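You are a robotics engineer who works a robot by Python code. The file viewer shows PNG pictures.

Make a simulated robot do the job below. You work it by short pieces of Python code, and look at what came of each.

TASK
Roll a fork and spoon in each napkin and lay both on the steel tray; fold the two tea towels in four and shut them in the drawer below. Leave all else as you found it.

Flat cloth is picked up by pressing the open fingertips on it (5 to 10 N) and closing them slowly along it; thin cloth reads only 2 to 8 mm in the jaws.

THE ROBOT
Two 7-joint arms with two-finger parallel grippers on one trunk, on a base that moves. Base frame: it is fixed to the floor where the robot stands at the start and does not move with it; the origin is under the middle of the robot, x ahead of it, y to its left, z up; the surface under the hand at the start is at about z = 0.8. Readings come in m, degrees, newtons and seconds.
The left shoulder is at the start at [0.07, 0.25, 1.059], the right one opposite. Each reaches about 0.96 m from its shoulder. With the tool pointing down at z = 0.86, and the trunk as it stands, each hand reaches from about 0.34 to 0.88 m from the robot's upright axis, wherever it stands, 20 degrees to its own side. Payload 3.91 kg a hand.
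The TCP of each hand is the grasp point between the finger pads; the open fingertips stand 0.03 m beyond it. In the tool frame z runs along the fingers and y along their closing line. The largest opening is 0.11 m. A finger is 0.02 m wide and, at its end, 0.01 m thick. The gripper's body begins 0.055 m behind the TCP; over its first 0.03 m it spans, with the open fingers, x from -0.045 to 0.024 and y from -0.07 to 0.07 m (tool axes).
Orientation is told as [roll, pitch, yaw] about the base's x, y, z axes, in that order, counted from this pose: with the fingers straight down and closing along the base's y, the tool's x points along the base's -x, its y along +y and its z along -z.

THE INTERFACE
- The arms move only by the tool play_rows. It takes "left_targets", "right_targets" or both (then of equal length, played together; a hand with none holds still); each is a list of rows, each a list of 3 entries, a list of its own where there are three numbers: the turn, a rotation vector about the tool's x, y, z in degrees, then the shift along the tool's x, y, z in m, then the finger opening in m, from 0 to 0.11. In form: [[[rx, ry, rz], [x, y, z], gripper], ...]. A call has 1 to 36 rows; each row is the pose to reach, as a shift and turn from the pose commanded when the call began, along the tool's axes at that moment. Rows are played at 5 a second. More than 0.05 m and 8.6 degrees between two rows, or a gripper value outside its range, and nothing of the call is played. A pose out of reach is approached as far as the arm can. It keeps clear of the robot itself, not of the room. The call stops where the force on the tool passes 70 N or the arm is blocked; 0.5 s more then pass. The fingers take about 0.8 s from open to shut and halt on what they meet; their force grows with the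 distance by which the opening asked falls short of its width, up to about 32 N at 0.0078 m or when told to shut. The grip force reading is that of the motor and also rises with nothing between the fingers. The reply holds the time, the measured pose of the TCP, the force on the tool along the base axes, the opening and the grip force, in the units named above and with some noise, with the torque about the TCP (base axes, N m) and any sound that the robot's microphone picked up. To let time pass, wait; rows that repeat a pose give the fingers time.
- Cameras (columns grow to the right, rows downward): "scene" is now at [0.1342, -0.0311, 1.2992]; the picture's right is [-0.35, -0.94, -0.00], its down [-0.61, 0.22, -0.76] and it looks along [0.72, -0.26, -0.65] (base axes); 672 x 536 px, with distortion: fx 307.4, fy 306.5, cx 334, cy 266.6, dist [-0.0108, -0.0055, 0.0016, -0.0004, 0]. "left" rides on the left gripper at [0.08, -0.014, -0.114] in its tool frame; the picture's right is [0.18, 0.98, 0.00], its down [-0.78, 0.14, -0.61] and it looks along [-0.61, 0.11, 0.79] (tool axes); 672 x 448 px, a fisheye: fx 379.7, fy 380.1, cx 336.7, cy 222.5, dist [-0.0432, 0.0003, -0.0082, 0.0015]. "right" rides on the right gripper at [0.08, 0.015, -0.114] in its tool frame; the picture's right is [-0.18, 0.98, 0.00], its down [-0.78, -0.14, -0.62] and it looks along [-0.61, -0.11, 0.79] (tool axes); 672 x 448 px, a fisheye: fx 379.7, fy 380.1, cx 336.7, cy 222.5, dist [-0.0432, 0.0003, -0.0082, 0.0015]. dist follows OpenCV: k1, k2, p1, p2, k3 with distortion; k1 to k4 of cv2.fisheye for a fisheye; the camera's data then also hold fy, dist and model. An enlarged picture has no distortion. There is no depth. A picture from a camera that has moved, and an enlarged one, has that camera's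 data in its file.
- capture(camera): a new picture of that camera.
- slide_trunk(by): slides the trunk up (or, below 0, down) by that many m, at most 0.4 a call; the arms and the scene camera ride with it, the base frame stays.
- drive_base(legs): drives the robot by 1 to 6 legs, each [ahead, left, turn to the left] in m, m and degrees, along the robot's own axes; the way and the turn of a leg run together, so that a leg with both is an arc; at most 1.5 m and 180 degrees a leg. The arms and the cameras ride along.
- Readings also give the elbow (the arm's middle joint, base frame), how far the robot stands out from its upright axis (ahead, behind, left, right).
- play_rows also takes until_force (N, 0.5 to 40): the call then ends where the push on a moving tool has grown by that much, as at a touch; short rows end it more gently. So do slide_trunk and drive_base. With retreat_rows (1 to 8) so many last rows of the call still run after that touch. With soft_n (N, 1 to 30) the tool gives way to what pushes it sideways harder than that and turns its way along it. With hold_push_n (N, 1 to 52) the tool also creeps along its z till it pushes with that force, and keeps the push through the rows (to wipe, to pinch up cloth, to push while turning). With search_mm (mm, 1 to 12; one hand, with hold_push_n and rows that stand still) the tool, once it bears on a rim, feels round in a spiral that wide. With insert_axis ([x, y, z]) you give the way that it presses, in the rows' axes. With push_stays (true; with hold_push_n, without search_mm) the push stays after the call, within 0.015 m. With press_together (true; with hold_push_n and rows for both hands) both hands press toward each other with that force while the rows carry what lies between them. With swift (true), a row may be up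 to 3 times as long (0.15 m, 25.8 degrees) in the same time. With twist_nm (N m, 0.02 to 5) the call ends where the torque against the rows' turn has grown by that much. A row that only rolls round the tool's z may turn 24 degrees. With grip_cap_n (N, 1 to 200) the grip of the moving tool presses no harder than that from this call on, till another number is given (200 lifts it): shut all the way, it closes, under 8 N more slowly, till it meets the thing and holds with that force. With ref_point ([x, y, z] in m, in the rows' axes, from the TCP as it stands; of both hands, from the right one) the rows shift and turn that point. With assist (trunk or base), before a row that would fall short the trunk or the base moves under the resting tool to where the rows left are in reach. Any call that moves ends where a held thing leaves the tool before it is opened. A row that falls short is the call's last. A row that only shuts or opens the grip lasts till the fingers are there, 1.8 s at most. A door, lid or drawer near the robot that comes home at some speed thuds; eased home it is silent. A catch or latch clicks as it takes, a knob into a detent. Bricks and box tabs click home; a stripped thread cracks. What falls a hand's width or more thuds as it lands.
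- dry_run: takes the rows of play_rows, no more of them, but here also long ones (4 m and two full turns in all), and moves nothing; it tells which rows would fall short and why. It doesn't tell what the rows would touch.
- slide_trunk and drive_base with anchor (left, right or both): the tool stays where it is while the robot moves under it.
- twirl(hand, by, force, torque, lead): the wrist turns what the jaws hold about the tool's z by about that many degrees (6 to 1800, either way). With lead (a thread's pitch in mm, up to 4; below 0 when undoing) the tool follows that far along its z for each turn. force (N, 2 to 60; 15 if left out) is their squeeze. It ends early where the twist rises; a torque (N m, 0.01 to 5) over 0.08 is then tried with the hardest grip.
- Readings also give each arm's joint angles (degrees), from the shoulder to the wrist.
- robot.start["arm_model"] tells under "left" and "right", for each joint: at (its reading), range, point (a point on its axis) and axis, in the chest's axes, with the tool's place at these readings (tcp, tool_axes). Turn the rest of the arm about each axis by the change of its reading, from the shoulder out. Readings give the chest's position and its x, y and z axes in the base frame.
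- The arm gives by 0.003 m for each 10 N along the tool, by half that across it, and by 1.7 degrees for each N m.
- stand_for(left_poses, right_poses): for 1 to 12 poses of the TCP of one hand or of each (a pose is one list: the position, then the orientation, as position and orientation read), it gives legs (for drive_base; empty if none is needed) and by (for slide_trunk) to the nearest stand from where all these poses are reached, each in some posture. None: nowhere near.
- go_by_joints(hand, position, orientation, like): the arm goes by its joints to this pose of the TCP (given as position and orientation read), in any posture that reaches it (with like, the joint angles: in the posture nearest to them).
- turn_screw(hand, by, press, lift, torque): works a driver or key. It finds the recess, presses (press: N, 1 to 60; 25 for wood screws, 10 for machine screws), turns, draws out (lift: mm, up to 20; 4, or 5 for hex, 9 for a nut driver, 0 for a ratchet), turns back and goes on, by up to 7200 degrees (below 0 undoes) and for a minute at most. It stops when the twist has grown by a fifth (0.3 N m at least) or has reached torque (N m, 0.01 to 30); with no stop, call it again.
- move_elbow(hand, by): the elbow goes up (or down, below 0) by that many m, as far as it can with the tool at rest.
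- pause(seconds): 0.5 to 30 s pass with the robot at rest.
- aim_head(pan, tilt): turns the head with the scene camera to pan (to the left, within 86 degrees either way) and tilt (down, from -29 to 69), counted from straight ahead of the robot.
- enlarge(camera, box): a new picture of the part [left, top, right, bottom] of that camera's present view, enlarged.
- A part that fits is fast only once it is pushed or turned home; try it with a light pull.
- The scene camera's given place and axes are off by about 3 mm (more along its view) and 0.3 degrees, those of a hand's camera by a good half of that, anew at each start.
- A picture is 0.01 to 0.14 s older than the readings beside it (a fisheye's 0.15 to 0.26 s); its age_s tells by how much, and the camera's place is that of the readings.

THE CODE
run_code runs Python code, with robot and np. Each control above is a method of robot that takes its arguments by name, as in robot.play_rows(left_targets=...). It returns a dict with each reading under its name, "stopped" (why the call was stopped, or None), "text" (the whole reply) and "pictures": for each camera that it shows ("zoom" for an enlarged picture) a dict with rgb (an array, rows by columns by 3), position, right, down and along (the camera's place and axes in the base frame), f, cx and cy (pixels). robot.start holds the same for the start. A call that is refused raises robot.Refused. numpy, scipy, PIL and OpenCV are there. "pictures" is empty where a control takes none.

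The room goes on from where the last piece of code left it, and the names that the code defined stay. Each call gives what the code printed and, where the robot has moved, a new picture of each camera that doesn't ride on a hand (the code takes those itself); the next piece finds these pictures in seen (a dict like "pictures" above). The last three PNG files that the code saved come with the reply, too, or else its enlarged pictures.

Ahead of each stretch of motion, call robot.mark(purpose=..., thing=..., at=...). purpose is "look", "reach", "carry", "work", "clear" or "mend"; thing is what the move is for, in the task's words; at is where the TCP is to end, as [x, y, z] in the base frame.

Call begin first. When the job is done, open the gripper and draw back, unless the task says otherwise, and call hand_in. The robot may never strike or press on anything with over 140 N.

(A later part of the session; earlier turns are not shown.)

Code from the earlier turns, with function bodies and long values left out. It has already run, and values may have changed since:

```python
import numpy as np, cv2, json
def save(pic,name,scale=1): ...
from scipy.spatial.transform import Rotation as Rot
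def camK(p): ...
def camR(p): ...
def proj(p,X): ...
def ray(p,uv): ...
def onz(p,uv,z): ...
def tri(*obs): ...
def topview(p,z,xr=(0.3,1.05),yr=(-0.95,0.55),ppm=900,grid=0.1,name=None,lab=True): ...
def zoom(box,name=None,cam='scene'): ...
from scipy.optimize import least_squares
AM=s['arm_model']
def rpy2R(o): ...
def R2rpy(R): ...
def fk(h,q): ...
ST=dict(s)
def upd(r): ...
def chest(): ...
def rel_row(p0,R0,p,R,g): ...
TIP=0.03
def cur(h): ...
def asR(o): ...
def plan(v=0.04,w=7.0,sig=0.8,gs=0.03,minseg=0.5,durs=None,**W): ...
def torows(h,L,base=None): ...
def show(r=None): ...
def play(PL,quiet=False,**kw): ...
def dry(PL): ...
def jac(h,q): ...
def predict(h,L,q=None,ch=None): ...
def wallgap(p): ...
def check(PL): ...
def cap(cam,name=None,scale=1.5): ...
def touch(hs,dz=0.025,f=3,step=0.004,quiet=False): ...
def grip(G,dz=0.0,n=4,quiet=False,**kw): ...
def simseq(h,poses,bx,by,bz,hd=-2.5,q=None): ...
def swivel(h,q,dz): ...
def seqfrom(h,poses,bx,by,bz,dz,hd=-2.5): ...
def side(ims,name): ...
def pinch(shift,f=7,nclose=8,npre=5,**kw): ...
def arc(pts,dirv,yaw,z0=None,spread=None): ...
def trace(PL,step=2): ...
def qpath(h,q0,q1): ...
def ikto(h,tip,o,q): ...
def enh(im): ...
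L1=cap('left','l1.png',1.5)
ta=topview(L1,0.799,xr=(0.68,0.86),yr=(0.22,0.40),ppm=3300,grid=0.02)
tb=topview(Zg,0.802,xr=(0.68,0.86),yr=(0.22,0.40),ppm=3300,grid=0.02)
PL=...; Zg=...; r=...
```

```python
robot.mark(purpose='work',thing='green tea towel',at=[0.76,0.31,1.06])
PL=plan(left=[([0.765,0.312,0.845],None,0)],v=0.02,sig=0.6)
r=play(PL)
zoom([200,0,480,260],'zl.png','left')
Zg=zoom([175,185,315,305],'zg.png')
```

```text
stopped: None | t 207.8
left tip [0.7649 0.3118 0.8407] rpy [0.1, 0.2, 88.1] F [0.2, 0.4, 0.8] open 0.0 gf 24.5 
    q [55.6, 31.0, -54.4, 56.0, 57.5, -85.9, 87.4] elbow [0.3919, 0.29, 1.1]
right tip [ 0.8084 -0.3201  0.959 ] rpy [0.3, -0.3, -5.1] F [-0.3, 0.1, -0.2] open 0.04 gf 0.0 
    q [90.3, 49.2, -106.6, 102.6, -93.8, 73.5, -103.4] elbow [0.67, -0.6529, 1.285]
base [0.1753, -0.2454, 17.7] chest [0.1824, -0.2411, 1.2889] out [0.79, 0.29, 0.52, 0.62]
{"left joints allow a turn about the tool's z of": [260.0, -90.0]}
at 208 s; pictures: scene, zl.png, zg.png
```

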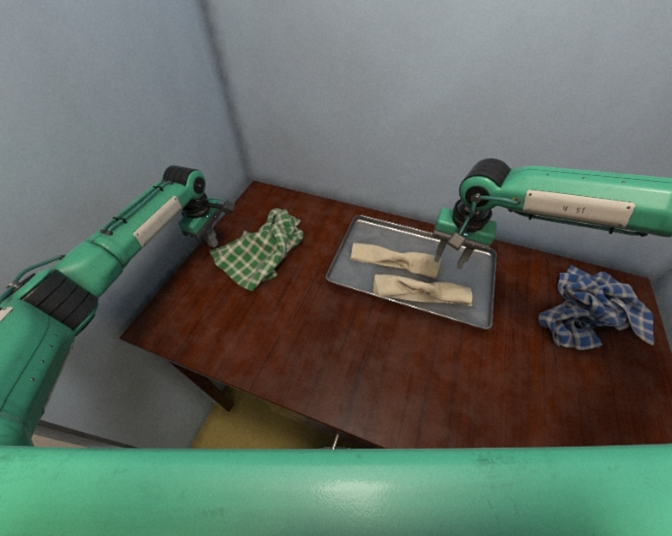

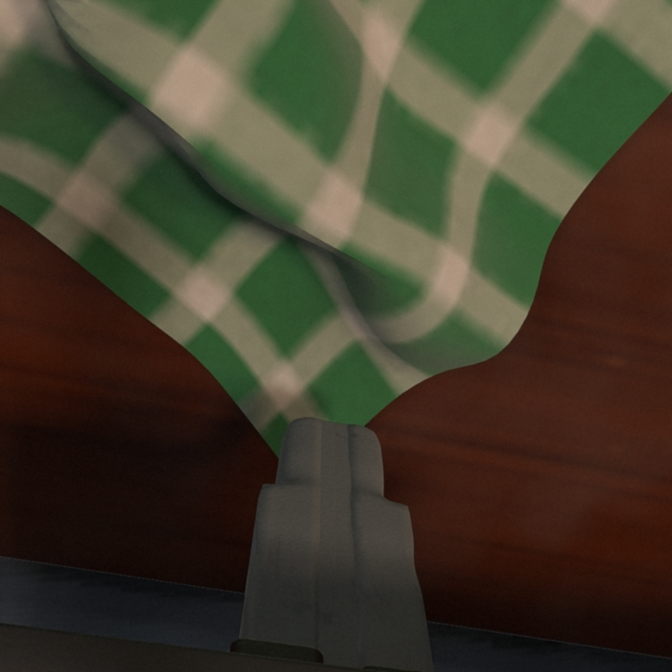

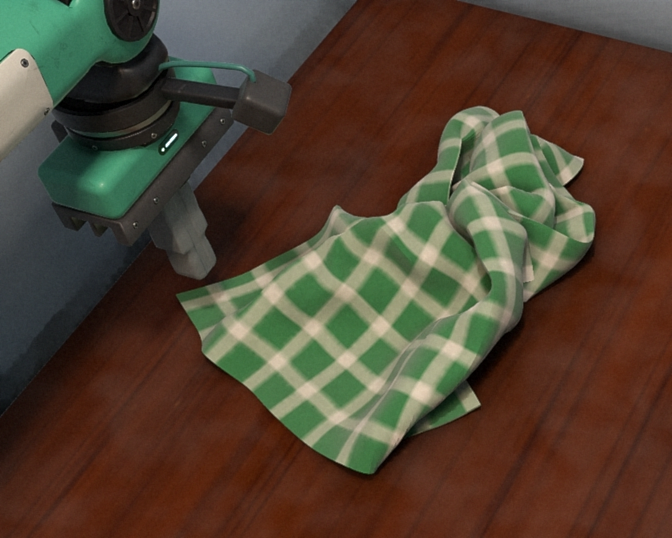

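```python
L1=cap('left')
ta=topview(L1,0.799,xr=(0.68,0.86),yr=(0.22,0.40),ppm=3300,grid=0.02)
tb=topview(Zg,0.802,xr=(0.68,0.86),yr=(0.22,0.40),ppm=3300,grid=0.02)
side([ta,tb],'t0.png')
```

```text
at 208 s; pictures: t0.png
```

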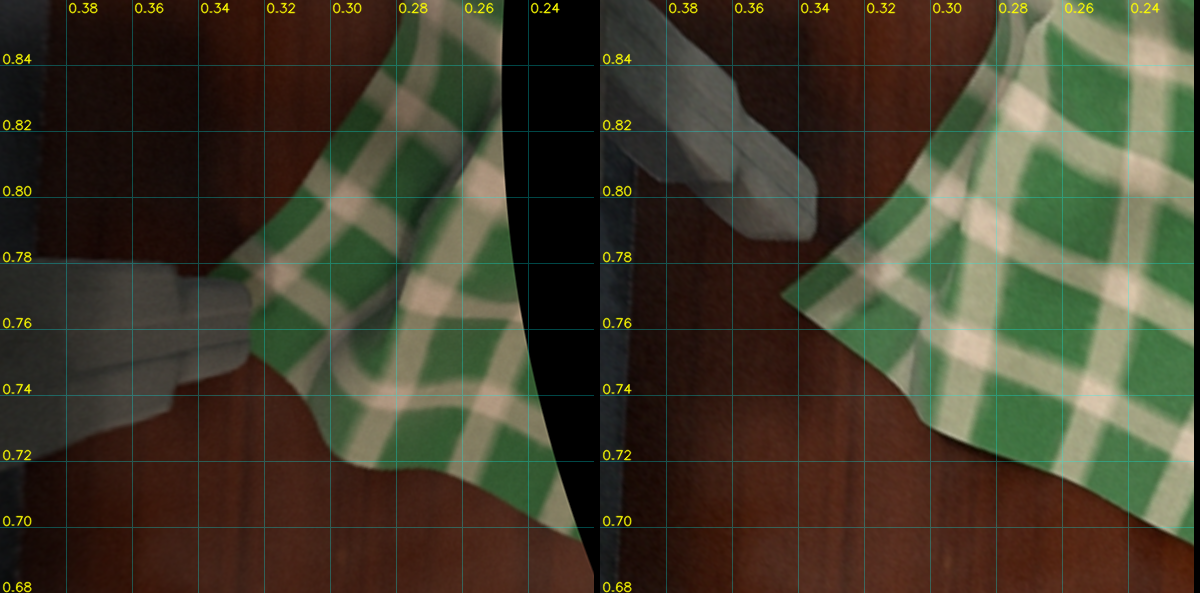

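```python
robot.mark(purpose='mend',thing='green tea towel',at=[0.782,0.314,0.83])
PL=plan(left=[([0.781,0.314,0.82],[0,0,43],0.046),([0.782,0.314,0.801],[0,0,42],0.046)],v=0.015,w=8,sig=0.5)
check(PL)
r=play(PL,quiet=True)
r=pinch({'left':[0.011,-0.012,0]},nclose=9,npre=5)
zoom([220,20,460,260],'zl.png','left')
```

```text
left 9 rows; end q [ 58.  26. -60.  43.  60. -79.  37.] elbow [0.424 0.266 1.103] min wall gap (centre) 0.147 err 0.0
every row is in reach
stopped: None | t 213.5
left tip [0.7931 0.3026 0.7975] rpy [0.4, -0.2, 41.9] F [-1.2, 1.0, 7.8] open 0.0026 gf 32.1 
    q [58.8, 24.1, -60.9, 41.6, 59.7, -78.3, 37.6] elbow [0.4319, 0.255, 1.104]
right tip [ 0.8081 -0.3206  0.9592] rpy [0.3, -0.3, -5.1] F [0.0, 0.0, -0.1] open 0.04 gf 0.2 
    q [90.4, 49.2, -106.6, 102.5, -93.8, 73.5, -103.5] elbow [0.67, -0.6529, 1.285]
base [0.1753, -0.2454, 17.7] chest [0.1816, -0.2416, 1.2884] out [0.8, 0.29, 0.48, 0.62]
{'left_mean force': [-0.98, 1.2, 7.25], 'right_mean force': [0.17, 0.08, -0.05], "left joints allow a turn about the tool's z of": [210.0, -140.0]}
at 214 s; pictures: scene, zl.png
```

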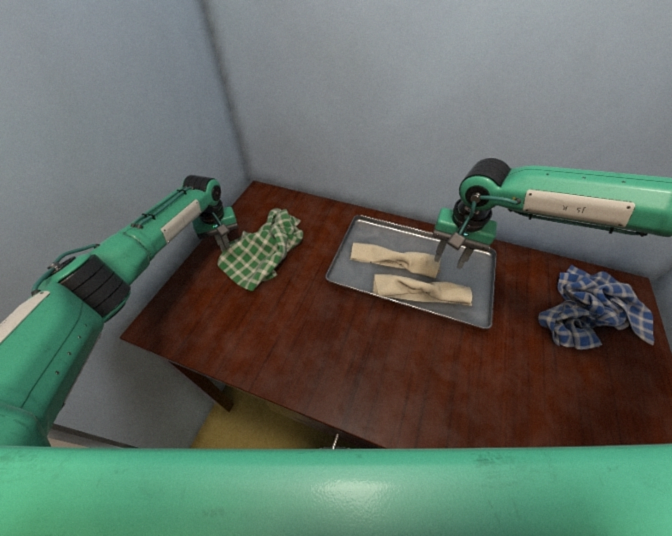

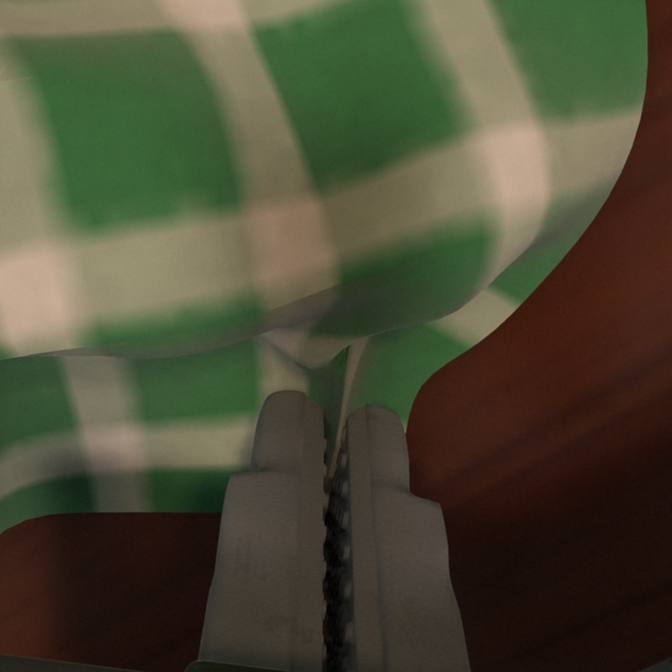

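```python
robot.mark(purpose='work',thing='green tea towel',at=[0.77,0.315,1.05])
PL=plan(left=[([0.795,0.315,0.88],None,0),([0.775,0.315,1.02],[0,0,45],0)],v=0.03,sig=0.7)
check(PL)
r=play(PL)
cap('left','l1.png',1.5)
Zg=zoom([150,150,330,320],'zg.png')
```

```text
left 10 rows; end q [  70.   35.  -57.   63.   65. -101.   49.] elbow [0.409 0.319 1.18 ] min wall gap (centre) 0.115 err 0.0001
every row is in reach
stopped: None | t 215.9
left tip [0.7732 0.3154 1.0175] rpy [-0.2, -0.3, 44.9] F [-0.1, 0.3, 0.6] open 0.0026 gf 31.8 
    q [68.5, 35.8, -55.5, 65.5, 64.7, -100.7, 49.1] elbow [0.4019, 0.323, 1.1769]
right tip [ 0.8084 -0.32    0.959 ] rpy [0.3, -0.3, -5.1] F [-0.1, 0.0, -0.2] open 0.04 gf 0.0 
    q [90.4, 49.2, -106.6, 102.6, -93.8, 73.5, -103.4] elbow [0.67, -0.6529, 1.285]
base [0.1753, -0.2454, 17.7] chest [0.1826, -0.2405, 1.2886] out [0.79, 0.29, 0.55, 0.62]
{"left joints allow a turn about the tool's z of": [220.0, -130.0]}
at 217 s; pictures: scene, l1.png, zg.png
```

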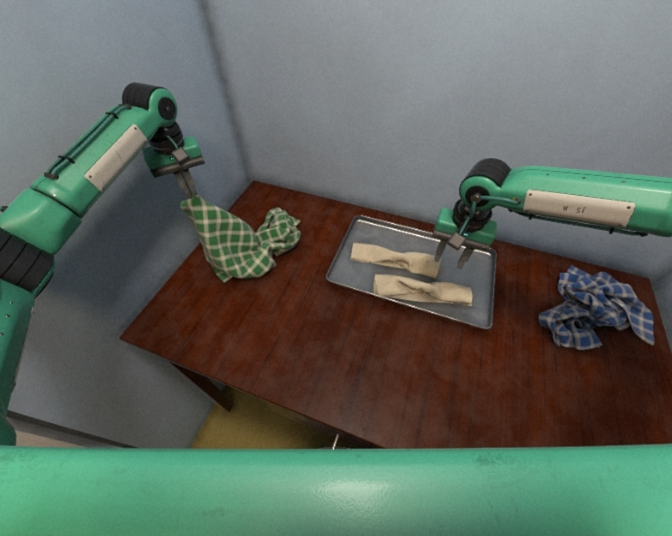

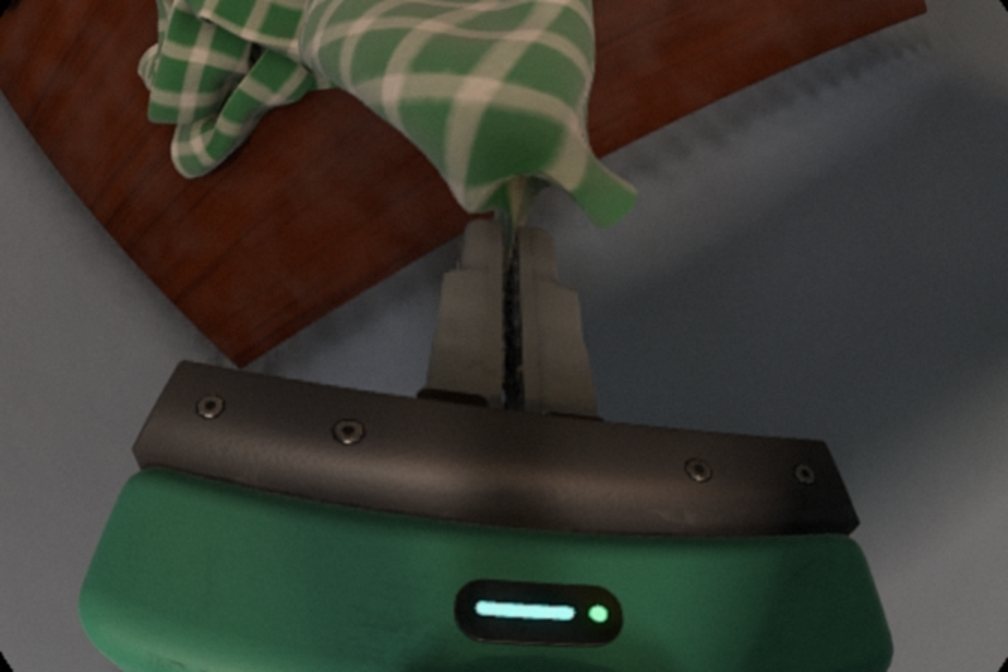

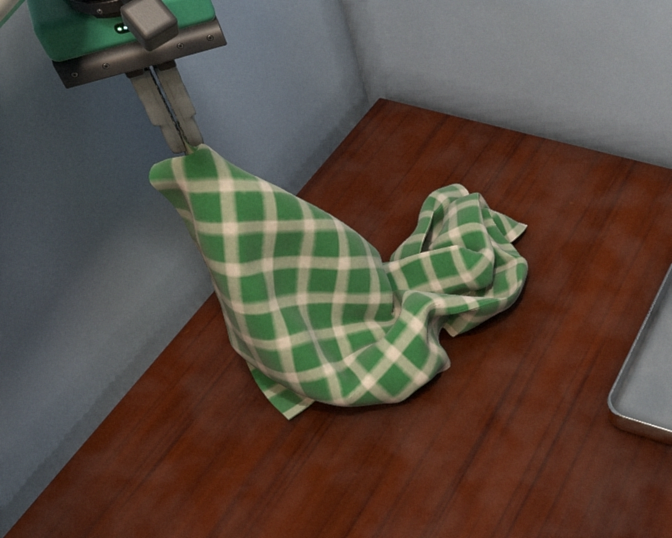

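```python
Zg=zoom([200,235,280,295],'zg.png')
topview(Zg,0.801,xr=(0.64,0.84),yr=(0.08,0.32),ppm=3300,grid=0.02,name='t0.png')
a=zoom([180,0,460,60],'zl.png','left')
```

```text
at 217 s; pictures: zg.png, t0.png, zl.png
```

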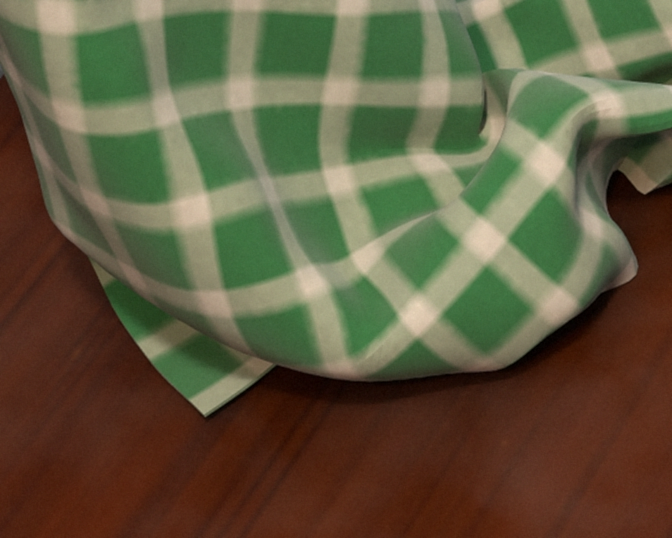

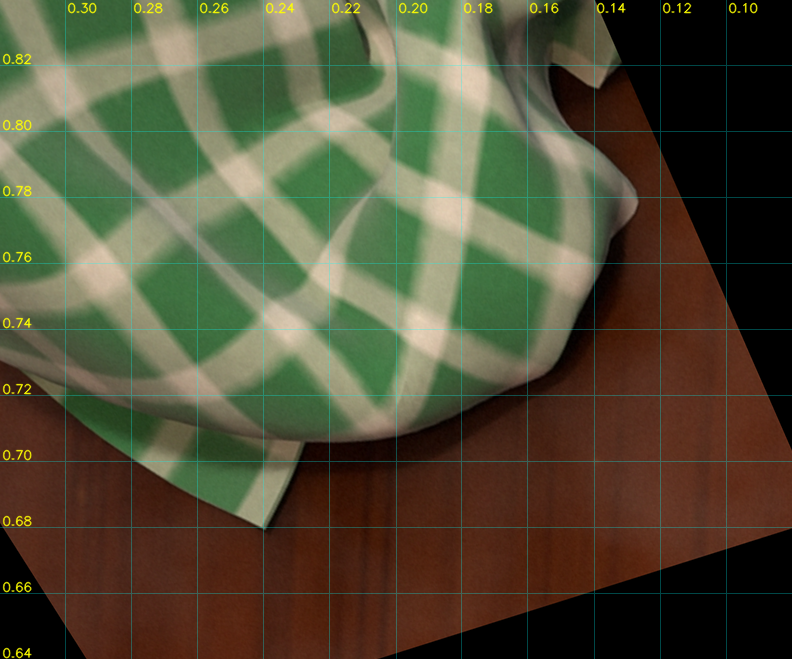

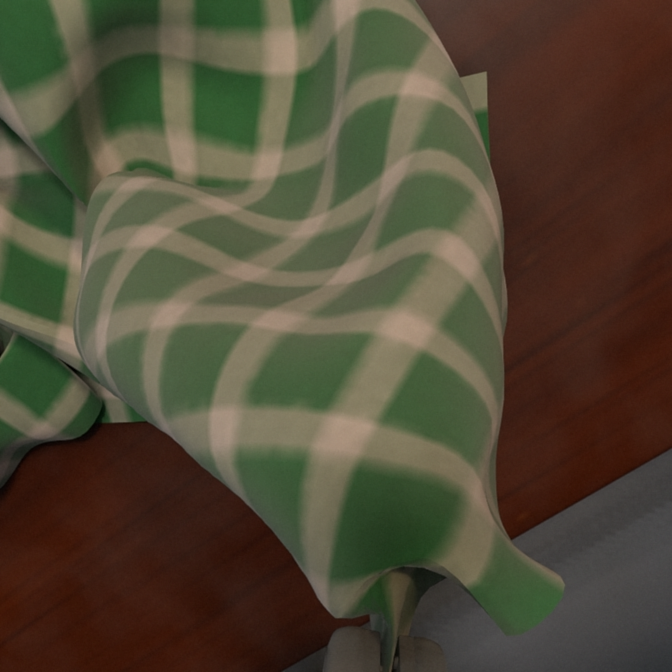

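```python
PL=plan(left=[([0.76,0.27,1.14],[0,-12,38],0),([0.72,0.19,1.30],[0,-35,25],0),([0.70,0.16,1.40],[0,-50,18],0)],v=0.035,sig=0.8)
trace(PL,3);print(dry(PL))
```

```text
left 0 [0.773 0.313 1.023] [-0. -1. 45.] q [  69.   36.  -56.   66.   64. -101.   49.] elb [0.41 0.32 1.18] gap 0.111
left 3 [0.764 0.284 1.102] [-0. -8. 40.] q [  72.   38.  -55.   79.   64. -105.   53.] elb [0.4  0.34 1.2 ] gap 0.097
left 6 [0.747 0.243 1.194] [ -1. -20.  34.] q [  77.   40.  -53.   93.   62. -108.   56.] elb [0.39 0.35 1.23] gap 0.087
left 9 [0.724 0.199 1.283] [ -0. -33.  27.] q [  82.   41.  -51.  105.   61. -110.   57.] elb [0.39 0.35 1.26] gap 0.083
left 12 [0.705 0.167 1.375] [ -0. -46.  20.] q [  89.   41.  -48.  112.   59. -108.   55.] elb [0.39 0.35 1.29] gap 0.083
left 14 [0.7  0.16 1.4 ] [ -0. -50.  18.] q [  90.   41.  -47.  113.   58. -108.   54.] elb [0.39 0.35 1.3 ] gap 0.083
every row is in reach
at 217 s; pictures: scene
```

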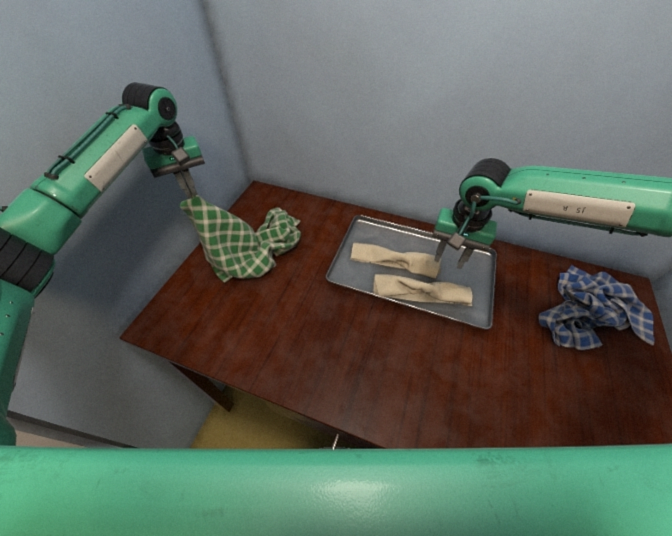

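```python
PL=plan(left=[([0.79,0.24,1.14],[0,-12,36],0),([0.80,0.15,1.30],[0,-36,20],0),([0.80,0.10,1.42],[0,-55,10],0)],v=0.035,sig=0.8)
trace(PL,4);d=dry(PL);print(d)
if 'every row' in d and min(wallgap(a[1]) for a in predict('left',PL['left']))>0.1:
    robot.mark(purpose='work',thing='green tea towel',at=[0.775,0.096,1.437])
    r=play(PL)
```

```text
left 0 [0.774 0.312 1.023] [-0. -1. 45.] q [  69.   35.  -56.   65.   64. -101.   49.] elb [0.41 0.32 1.18] gap 0.112
left 4 [0.788 0.25  1.124] [ -0. -11.  37.] q [  75.   34.  -56.   78.   62. -105.   53.] elb [0.42 0.32 1.21] gap 0.113
left 8 [0.796 0.182 1.243] [ -1. -27.  26.] q [  82.   33.  -55.   91.   58. -105.   53.] elb [0.44 0.32 1.25] gap 0.117
left 12 [0.8   0.122 1.366] [ -1. -46.  15.] q [  90.   31.  -53.   99.   53. -100.   49.] elb [0.45 0.31 1.3 ] gap 0.126
left 15 [0.8  0.1  1.42] [  0. -55.  10.] q [ 92.  30. -52. 101.  51. -96.  47.] elb [0.45 0.3  1.31] gap 0.13
every row is in reach
stopped: None | t 221.5
left tip [0.8008 0.1018 1.4208] rpy [-0.4, -54.6, 10.4] F [0.3, 0.2, 0.3] open 0.0026 gf 31.8 
    q [93.1, 30.2, -51.8, 100.5, 52.4, -96.4, 47.2] elbow [0.447, 0.303, 1.3179]
right tip [ 0.8085 -0.3204  0.9589] rpy [0.3, -0.3, -5.1] F [-0.1, 0.0, -0.4] open 0.04 gf 0.0 
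    q [90.5, 49.3, -106.6, 102.6, -93.7, 73.7, -103.5] elbow [0.67, -0.6529, 1.2841]
base [0.1753, -0.2454, 17.7] chest [0.1825, -0.2413, 1.2864] out [0.7, 0.29, 0.52, 0.62]
{"left joints allow a turn about the tool's z of": [230.0, -150.0]}
at 222 s; pictures: scene
```

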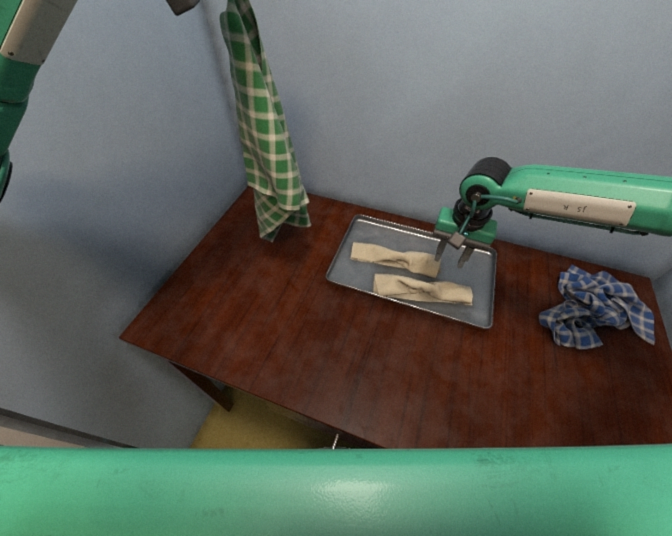

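```python
Za=zoom([190,0,340,150]);Zc=zoom([205,110,345,250]);side([Za['rgb'],Zc['rgb']],'zg.png')
R1=cap('right','r1.png',1);L1=cap('left','l1.png',1)
print(proj(seen['scene'],[[0.8,0.1,z] for z in(1.3,1.2,1.1,1.0,0.9,0.8)]).round(0))
```

```text
[[251.  77.]
 [262. 134.]
 [270. 177.]
 [277. 211.]
 [282. 239.]
 [287. 262.]]
at 227 s; pictures: zg.png, r1.png, l1.png
```

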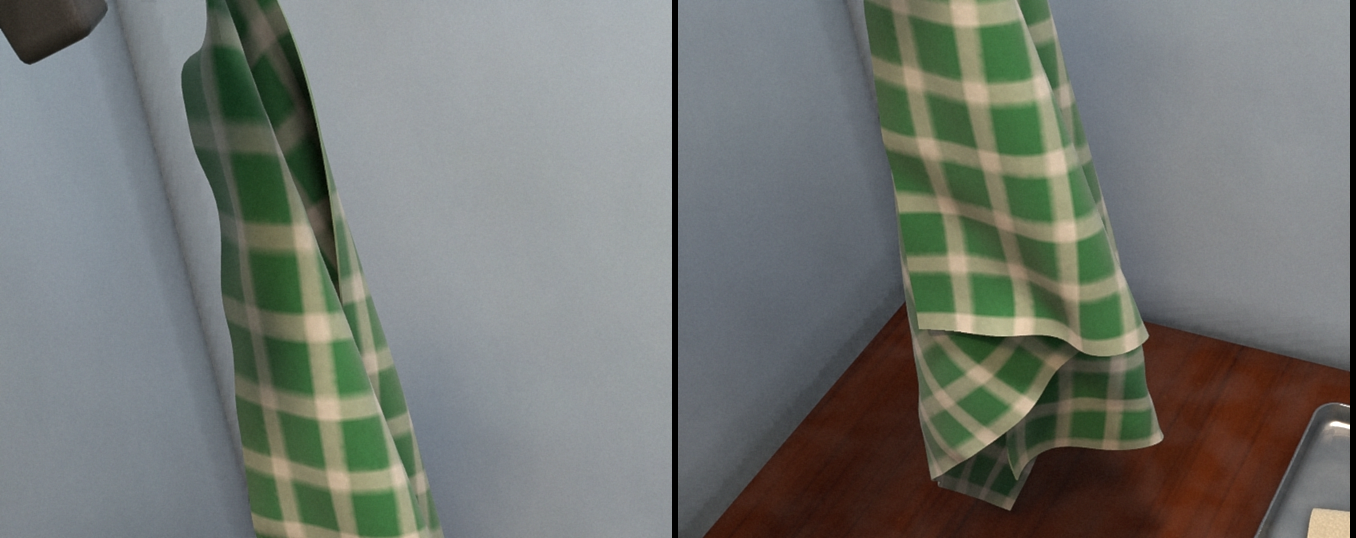

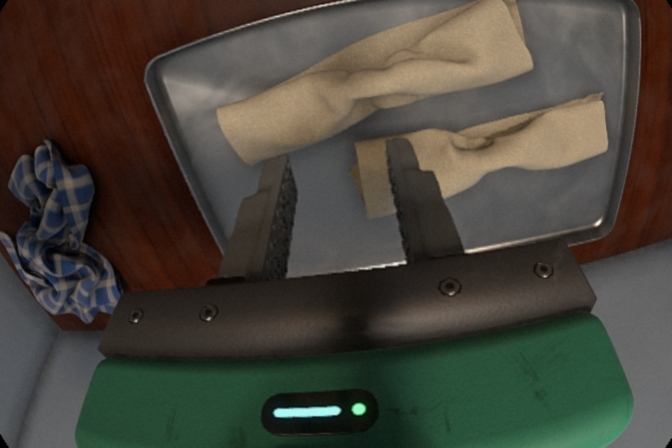

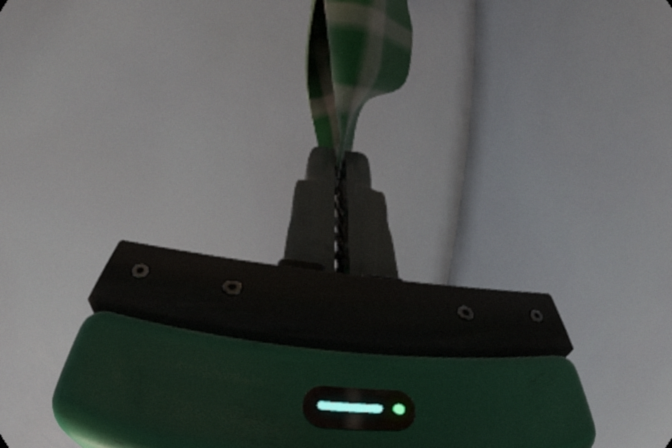

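```python
robot.mark(purpose='work',thing='green tea towel',at=[0.62,-0.10,1.41])
def legs_to(x,y,hd):
    bx,by,bh=ST['robot x, y, heading'];dth=np.radians(hd-bh);a=np.radians(bh)+dth/2
    d=np.array([x-bx,y-by]);k=1 if abs(dth)<1e-4 else (dth/2)/np.sin(dth/2)
    return [[float(k*(d[0]*np.cos(a)+d[1]*np.sin(a))),float(k*(-d[0]*np.sin(a)+d[1]*np.cos(a))),float(hd-bh)]]
r=upd(robot.drive_base(legs=legs_to(0.04,-0.237,-2.4)));show(r)
PL=plan(left=[([0.68,-0.125,1.40],[0,-32,40],0),([0.62,-0.10,1.38],[0,-12,92],0)],v=0.03,w=7,sig=0.9)
trace(PL,4);d=dry(PL);print(d)
if 'every row' in d and min(wallgap(a[1]) for a in predict('left',PL['left']))>0.1:
    r=play(PL)
```

```text
stopped: None | t 229.0
left tip [ 0.7485 -0.1254  1.4203] rpy [-0.3, -55.0, -9.9] F [0.5, 0.2, 0.0] open 0.0026 gf 31.7 
    q [92.9, 30.4, -51.8, 100.8, 52.0, -96.2, 47.3] elbow [0.4862, 0.186, 1.3168]
right tip [ 0.6098 -0.5248  0.9585] rpy [0.3, -0.2, -25.3] F [0.0, 0.3, -0.5] open 0.04 gf 0.2 
    q [90.5, 49.3, -106.6, 102.6, -93.7, 73.7, -103.5] elbow [0.3639, -0.789, 1.284]
base [0.0453, -0.2325, -2.6] chest [0.0494, -0.2338, 1.2865] out [0.7, 0.29, 0.52, 0.62]
left 0 [ 0.747 -0.125  1.42 ] [ -1. -55.  -9.] q [ 93.  30. -52. 100.  52. -97.  48.] elb [0.49 0.18 1.32] gap 0.248
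left 4 [ 0.718 -0.125  1.411] [ -4. -45.  15.] q [  97.   23.  -55.   96.   51. -116.   67.] elb [0.5  0.14 1.34] gap 0.292
left 8 [ 0.684 -0.124  1.401] [ -1. -33.  38.] q [  98.   15.  -54.   87.   54. -135.   87.] elb [0.52 0.09 1.35] gap 0.344
left 12 [ 0.654 -0.114  1.391] [ -2. -23.  64.] q [  94.   11.  -45.   83.   56. -148.  113.] elb [0.52 0.06 1.33] gap 0.371
left 16 [ 0.625 -0.102  1.382] [ -1. -14.  88.] q [  88.    6.  -31.   83.   56. -159.  140.] elb [0.53 0.03 1.29] gap 0.401
left 18 [ 0.62 -0.1   1.38] [  0. -12.  92.] q [  86.    5.  -27.   83.   55. -161.  146.] elb [0.53 0.02 1.28] gap 0.409
every row is in reach
stopped: None | t 233.8
left tip [ 0.6192 -0.1003  1.3806] rpy [0.2, -12.2, 92.1] F [0.3, 0.3, 0.3] open 0.0026 gf 31.6 
    q [137.4, 23.8, -113.7, 83.3, 125.3, -104.6, 145.7] elbow [0.3899, 0.146, 1.5561]
right tip [ 0.6094 -0.525   0.9587] rpy [0.3, -0.3, -25.3] F [0.2, -0.1, -0.2] open 0.04 gf 0.0 
    q [90.6, 49.3, -106.5, 102.6, -93.6, 73.7, -103.5] elbow [0.3642, -0.7891, 1.283]
base [0.0454, -0.2325, -2.5] chest [0.049, -0.2341, 1.2861] out [0.63, 0.29, 0.48, 0.62]
{"left joints allow a turn about the tool's z of": [320.0, -40.0]}
at 234 s; pictures: scene
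```

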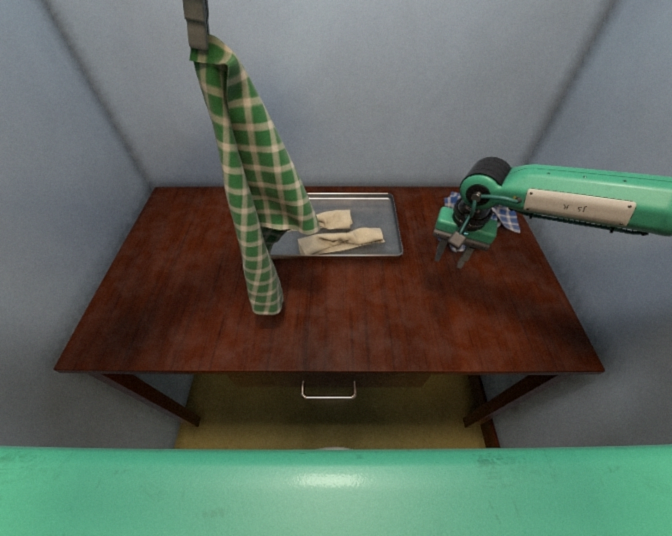

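```python
Sg=cap('scene')
Za=zoom([170,20,330,180]);Zc=zoom([200,170,350,330]);side([Za['rgb'],Zc['rgb']],'zg.png')
L1=cap('left','l1.png',1.5)
save(Sg,'s0.png',1.5)
```

```text
at 238 s; pictures: zg.png, l1.png, s0.png
```

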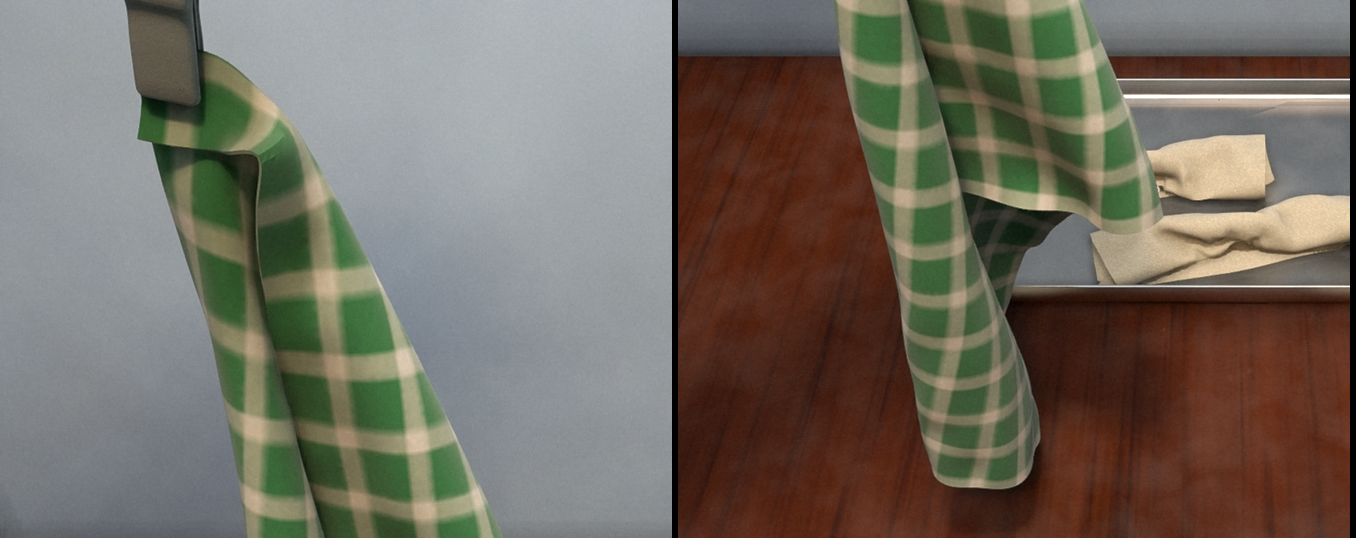

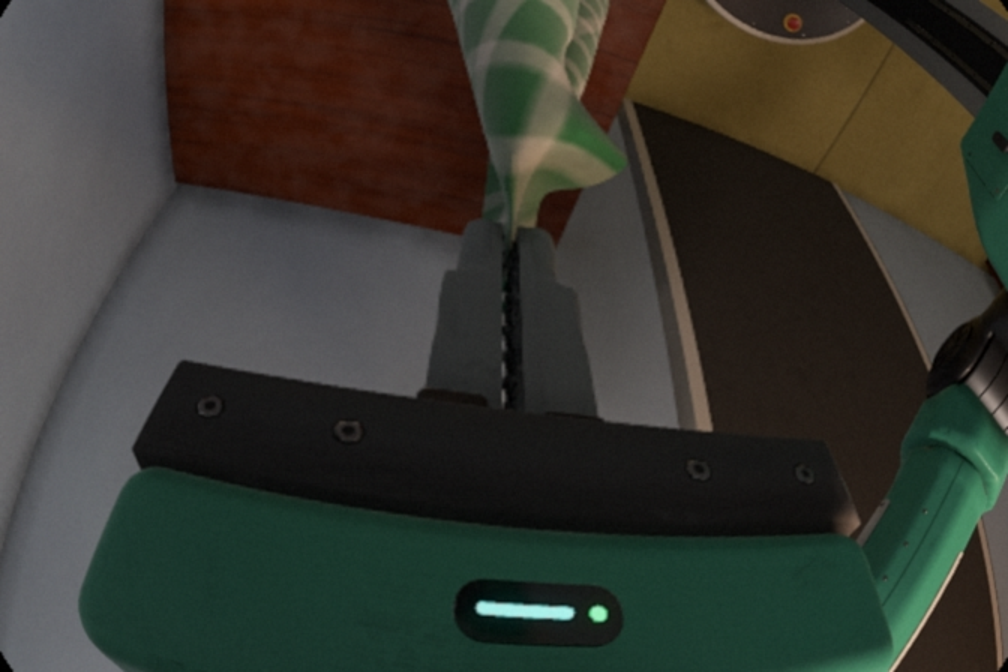

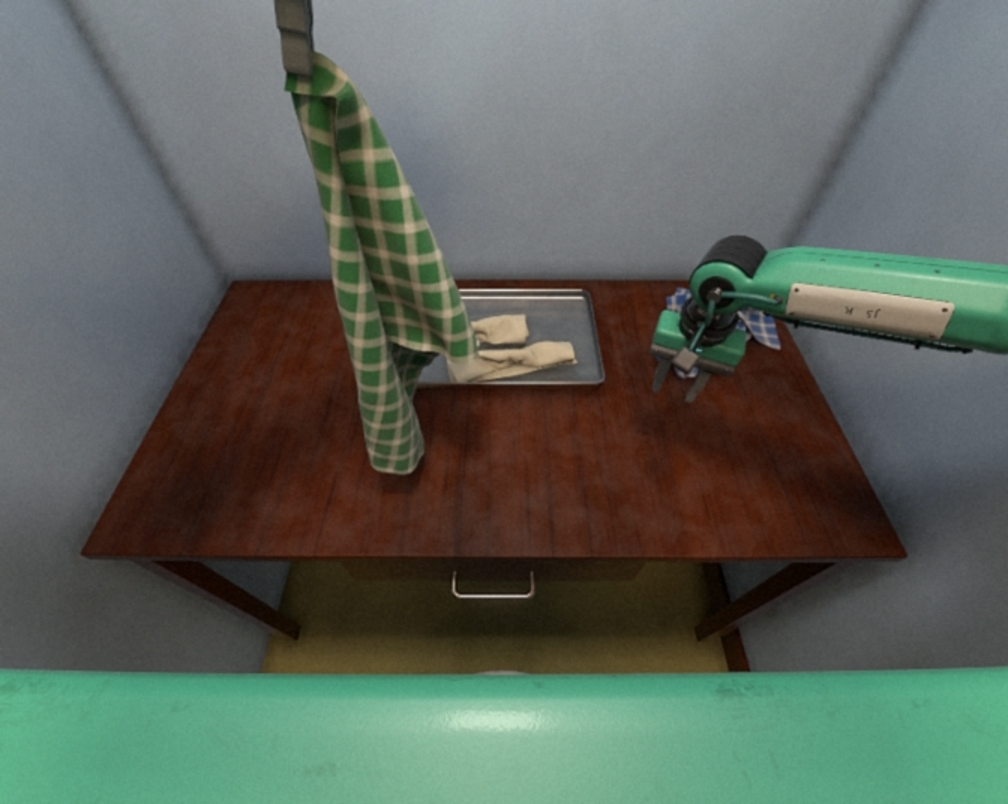

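```python
def Rfrom(z,x):
    z=np.array(z,float);z/=np.linalg.norm(z);x=np.array(x,float);x-=z*(x@z);x/=np.linalg.norm(x)
    return np.c_[x,np.cross(z,x),z]
def iksol(h,tip,R,ch,n=60,seed=0):
    c,Rc=ch;rng=np.array(AM[h]['range']);rs=np.random.RandomState(seed);out=[]
    pt=Rc.T@(np.array(tip)-R[:,2]*TIP-c);Rt=Rc.T@R
    for k in range(n):
        q0=rs.uniform(rng[:,0]+10,rng[:,1]-10)
        def f(q):
            p,RT,_=fk(h,q);return np.r_[(p-pt)*3,Rot.from_matrix(Rt.T@RT).as_rotvec()]
        so=least_squares(f,q0,bounds=(rng[:,0]+3,rng[:,1]-3),max_nfev=60,x_scale=50)
        if so.cost<1e-6: out.append((so.x,Rc@fk(h,so.x)[2][3]+c))
    return out
c,Rc=chest();ch=(c+np.array([0,0,0.14]),Rc)
print(onz(Sg,[(263,226),(290,231),(318,231)],1.02))
for nm,x in(('cam low',[0,1,-1]),('cam up',[0,-1,1])):
    print(nm)
    for q,e in sorted(iksol('right',[0.65,-0.24,1.09],Rfrom([0,1,1],x),ch,24),key=lambda a:a[1][2]): print('  ',q.round(0),e.round(2))
```

```text
[[ 0.67611179 -0.10421635  1.02      ]
 [ 0.65737499 -0.16547177  1.02      ]
 [ 0.65432641 -0.22740627  1.02      ]]
cam low
   [  32.  -19.   31.   38.   96. -112. -105.] [ 0.32 -0.37  1.11]
   [ 44.   9. -78.  38.  19.  94.  46.] [ 0.38 -0.54  1.14]
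   [  44.    9.  -78.   38. -161.  -94. -134.] [ 0.38 -0.54  1.14]
   [  44.    9.  -79.   38. -160.  -94. -134.] [ 0.38 -0.54  1.14]
   [  45.    9.  -80.   38. -159.  -94. -135.] [ 0.38 -0.54  1.15]
   [  49.    9.  -94.   38. -146.  -96. -139.] [ 0.4  -0.54  1.16]
   [  52.    9. -102.   38. -139.  -98. -141.] [ 0.41 -0.54  1.18]
   [  60.    5. -132.   38. -112. -106. -147.] [ 0.44 -0.52  1.21]
cam up
   [  31.   -1.  -25.   38.  -31.   96. -116.] [ 0.33 -0.48  1.09]
   [  31.   -1.  -26.   38.  -30.   96. -116.] [ 0.33 -0.48  1.09]
   [  29.  -12.    9.   38.  -64.  105. -108.] [ 0.32 -0.41  1.1 ]
   [  45.    9.  -80.   38. -159.  -94.   45.] [ 0.38 -0.54  1.14]
   [  47.    9.  -88.   38. -151.  -95.   43.] [ 0.39 -0.54  1.16]
at 238 s; pictures: none, as the robot has not moved
```

```python
robot.mark(purpose='reach',thing='green tea towel corner',at=[0.64,-0.16,1.125])
r=upd(robot.slide_trunk(by=0.10));show(r)
PL=plan(right=[([0.60,-0.46,1.02],[0,15,-80],0.05),([0.60,-0.32,1.0],[0,72,-95],0.05),([0.605,-0.235,1.05],[0,128,-120],0.05)],v=0.035,w=7.5,sig=0.9)
trace(PL,3);print(dry(PL))
```

```text
stopped: None | t 239.5
left tip [ 0.6201 -0.0996  1.4794] rpy [0.3, -12.3, 92.1] F [0.5, 0.1, 0.4] open 0.0026 gf 32.0 
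    q [137.4, 23.8, -113.8, 83.4, 125.3, -104.5, 145.6] elbow [0.3909, 0.146, 1.6561]
right tip [ 0.6101 -0.5248  1.0582] rpy [0.3, -0.2, -25.3] F [-0.1, 0.2, 0.0] open 0.04 gf 0.0 
    q [90.6, 49.2, -106.7, 102.5, -93.6, 73.6, -103.5] elbow [0.3641, -0.789, 1.3839]
base [0.0454, -0.2325, -2.5] chest [0.0498, -0.234, 1.3863] out [0.63, 0.29, 0.48, 0.62]
right 0 [ 0.61  -0.523  1.057] [  0.   0. -27.] q [  90.   49. -107.  102.  -93.   73. -103.] elb [ 0.37 -0.79  1.38] gap 0.125
right 3 [ 0.607 -0.504  1.046] [  2.   5. -43.] q [  88.   48. -105.  100.  -90.   71.  -88.] elb [ 0.37 -0.78  1.37] gap 0.13
right 6 [ 0.603 -0.478  1.031] [  2.  11. -64.] q [  85.   47. -104.   99.  -86.   67.  -68.] elb [ 0.38 -0.78  1.36] gap 0.133
right 9 [ 0.6   -0.445  1.018] [  1.  21. -81.] q [  81.   48. -102.   99.  -82.   59.  -56.] elb [ 0.37 -0.78  1.34] gap 0.129
right 12 [ 0.6   -0.394  1.011] [  3.  42. -85.] q [ 70.  49. -94.  96. -67.  47. -67.] elb [ 0.35 -0.79  1.29] gap 0.124
right 15 [ 0.6   -0.341  1.003] [  2.  63. -91.] q [ 54.  47. -81.  92. -48.  40. -86.] elb [ 0.33 -0.77  1.22] gap 0.136
right 18 [ 0.601 -0.302  1.011] [ 19.  84. -81.] q [  35.   40.  -64.   89.  -32.   39. -107.] elb [ 0.28 -0.74  1.13] gap 0.167
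right 21 [ 0.603 -0.271  1.029] [168.  75.  59.] q [  21.   29.  -48.   85.  -21.   43. -126.] elb [ 0.23 -0.67  1.06] gap 0.233
right 24 [ 0.605 -0.242  1.046] [178.  57.  61.] q [  13.   15.  -38.   77.  -14.   54. -140.] elb [ 0.2  -0.58  1.01] gap 0.325
right 26 [ 0.605 -0.235  1.05 ] [180.  52.  60.] q [  12.   11.  -37.   75.  -13.   57. -143.] elb [ 0.2  -0.55  1.  ] gap 0.349
every row is in reach
at 240 s; pictures: scene
```

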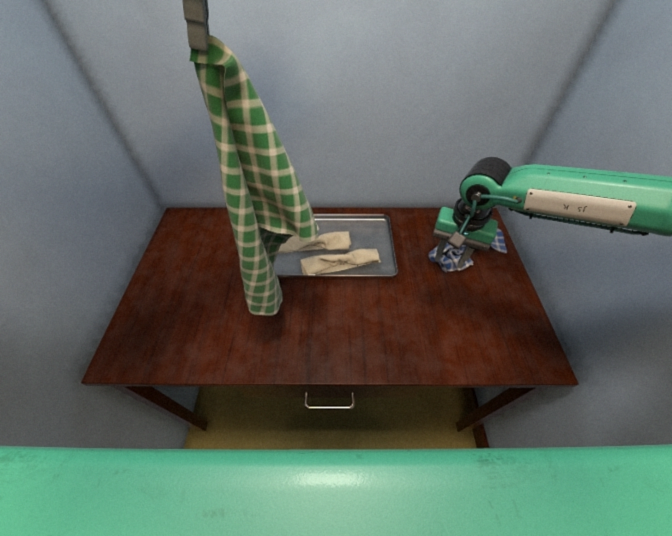

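```python
r=play(PL)
R1=cap('right','r1.png',1.5)
Zc=zoom([215,170,345,290],'zg.png')
```

```text
stopped: None | t 246.1
left tip [ 0.6197 -0.0987  1.4802] rpy [0.2, -12.2, 92.1] F [0.5, 0.4, 0.3] open 0.0026 gf 31.9 
    q [137.3, 23.8, -113.8, 83.3, 125.2, -104.5, 145.5] elbow [0.3909, 0.146, 1.6561]
right tip [ 0.6044 -0.2343  1.051 ] rpy [179.9, 52.1, 59.9] F [-0.5, 0.5, -0.7] open 0.0499 gf 0.1 
    q [12.0, 11.1, -36.5, 75.8, -12.9, 56.5, -142.8] elbow [0.1971, -0.5558, 1.004]
base [0.0454, -0.2325, -2.6] chest [0.0488, -0.2327, 1.3862] out [0.63, 0.29, 0.48, 0.4]
{"right joints allow a turn about the tool's z of": [360.0, -50.0]}
at 246 s; pictures: scene, r1.png, zg.png
```

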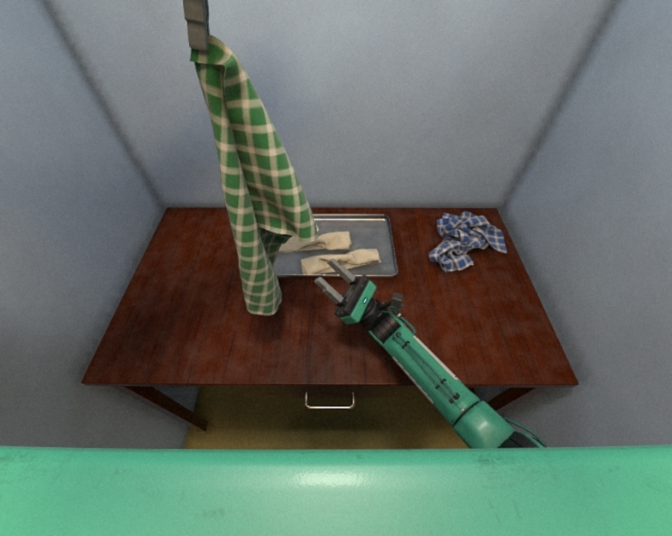

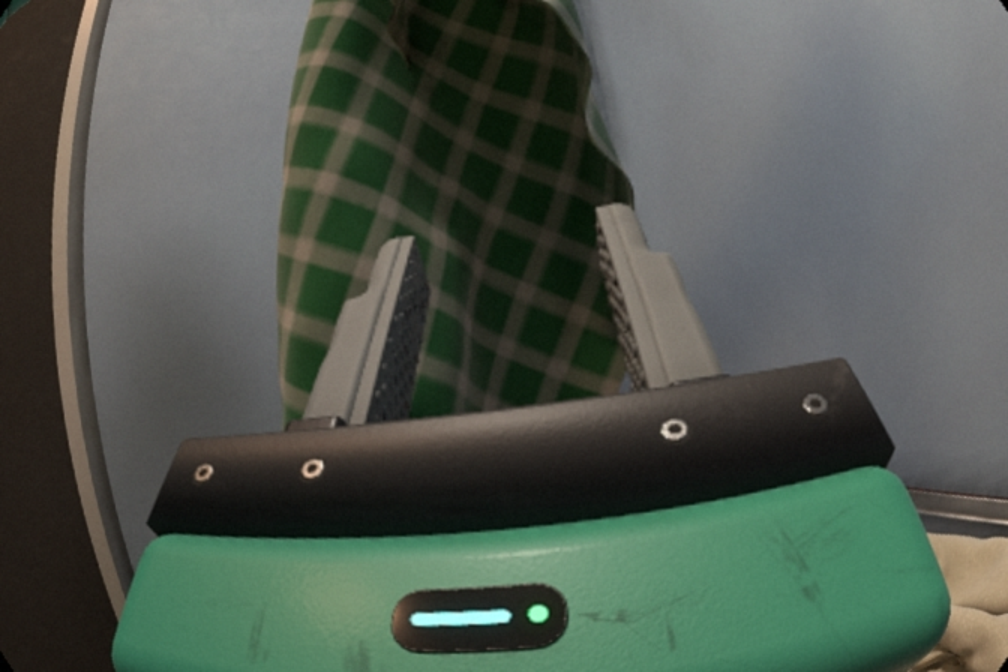

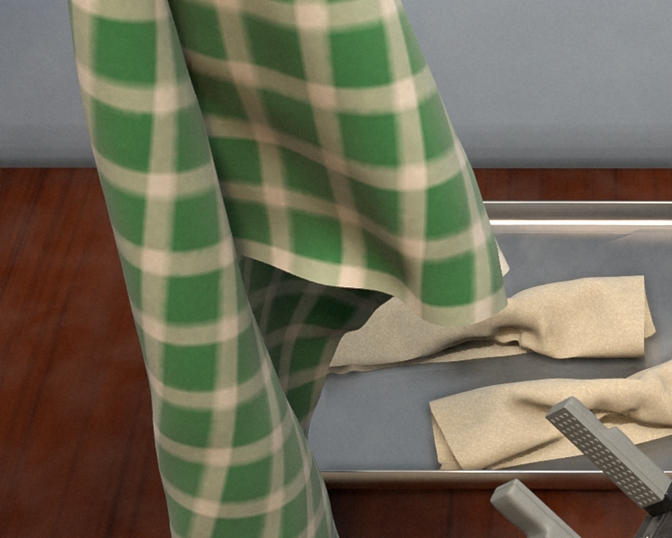

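```python
Zr=zoom([230,0,400,110],None,'right')
im=np.clip(Zr['rgb'].astype(float)*2.0,0,255).astype(np.uint8)
def epi(pa,uv,pb,im,rng=(0.2,1.0),col=(255,0,0)):
    d=ray(pa,uv)[0];P=np.array(pa['position'])+np.linspace(*rng,200)[:,None]*d
    q=proj(pb,P);q=q[q[:,0]>-5000]
    cv2.polylines(im,[q.round().astype(np.int32)],False,col,1,cv2.LINE_AA)
epi(Zc,(243,256),Zr,im);epi(Zc,(295,277),Zr,im,col=(0,255,255));epi(Zc,(352,289),Zr,im,col=(255,255,0))
save(im,'zr.png',1.4)
```

```text
at 246 s; pictures: zr.png
```

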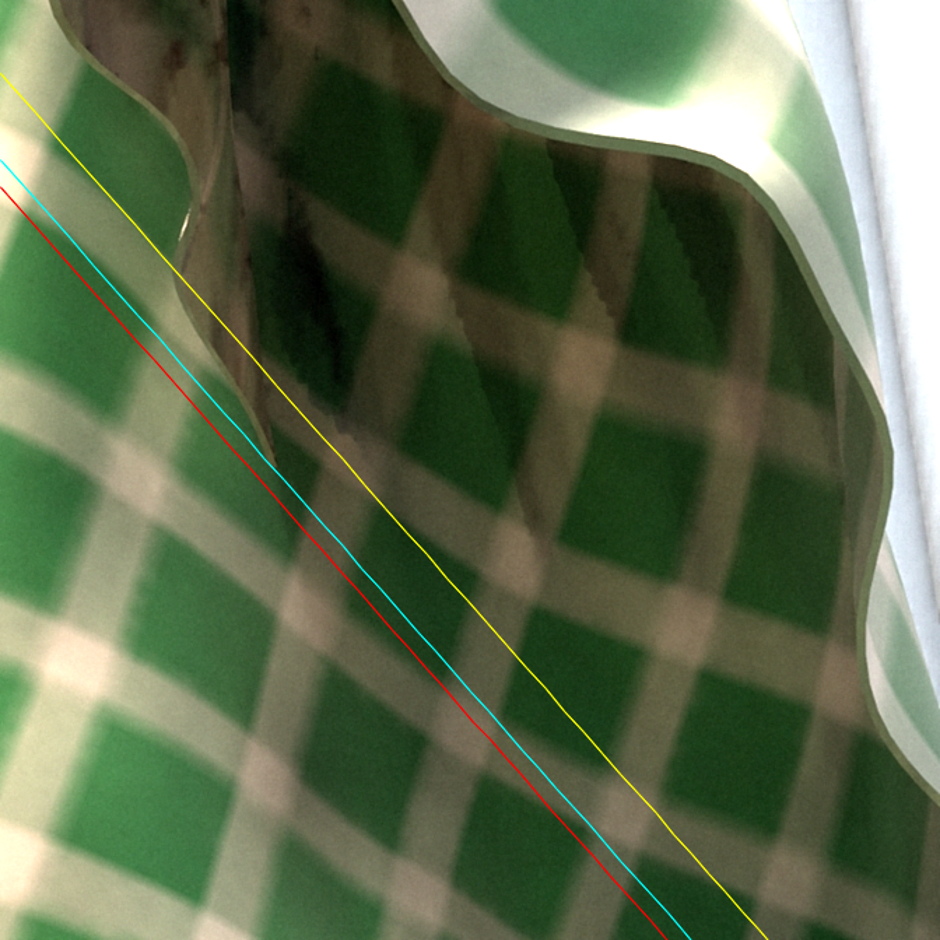

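```python
print(tri((Zc,(243,256)),(Zr,(277/1.4,470/1.4))))
def curve3d(pa,A,pb,B):
    B=np.array(B,float);t=np.linspace(0,len(B)-1,300);Bi=np.c_[np.interp(t,range(len(B)),B[:,0]),np.interp(t,range(len(B)),B[:,1])]
    for uv in A:
        res=[tri((pa,uv),(pb,b)) for b in Bi[::3]]
        k=np.argmin([x[1].sum() for x in res]);print(uv,res[k][0],res[k][1],Bi[::3][k].round(0))
curve3d(Zc,[(243,256),(270,265),(295,277),(325,287),(352,289),(390,295),(420,315)],Zr,np.array([(277,470),(240,385),(178,275),(192,190),(165,120),(90,60),(50,0)])/1.4)
# depth of the layer behind: stripe crossings are matched by eye below
print(Zr['position'],Zc['position'])
```

```text
(array([ 0.6206, -0.1109,  1.174 ]), array([0.0015, 0.0015]))
(243, 256) [ 0.6206 -0.1109  1.174 ] [0.0015 0.0015] [198. 336.]
(270, 265) [ 0.6181 -0.1217  1.1689] [0.0004 0.0004] [198. 336.]
(295, 277) [ 0.6151 -0.1322  1.1634] [0.0001 0.0001] [198. 336.]
(325, 287) [ 0.6086 -0.146   1.1628] [0. 0.] [182. 299.]
(352, 289) [ 0.597  -0.1599  1.1728] [0.0001 0.0001] [128. 197.]
(390, 295) [ 0.5949 -0.1764  1.1703] [0.0001 0.0001] [135. 150.]
(420, 315) [ 0.5912 -0.1889  1.1608] [0. 0.] [134. 153.]
[ 0.5365 -0.382   1.0252] [ 0.1744 -0.2388  1.6103]
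at 246 s; pictures: none, as the robot has not moved
```

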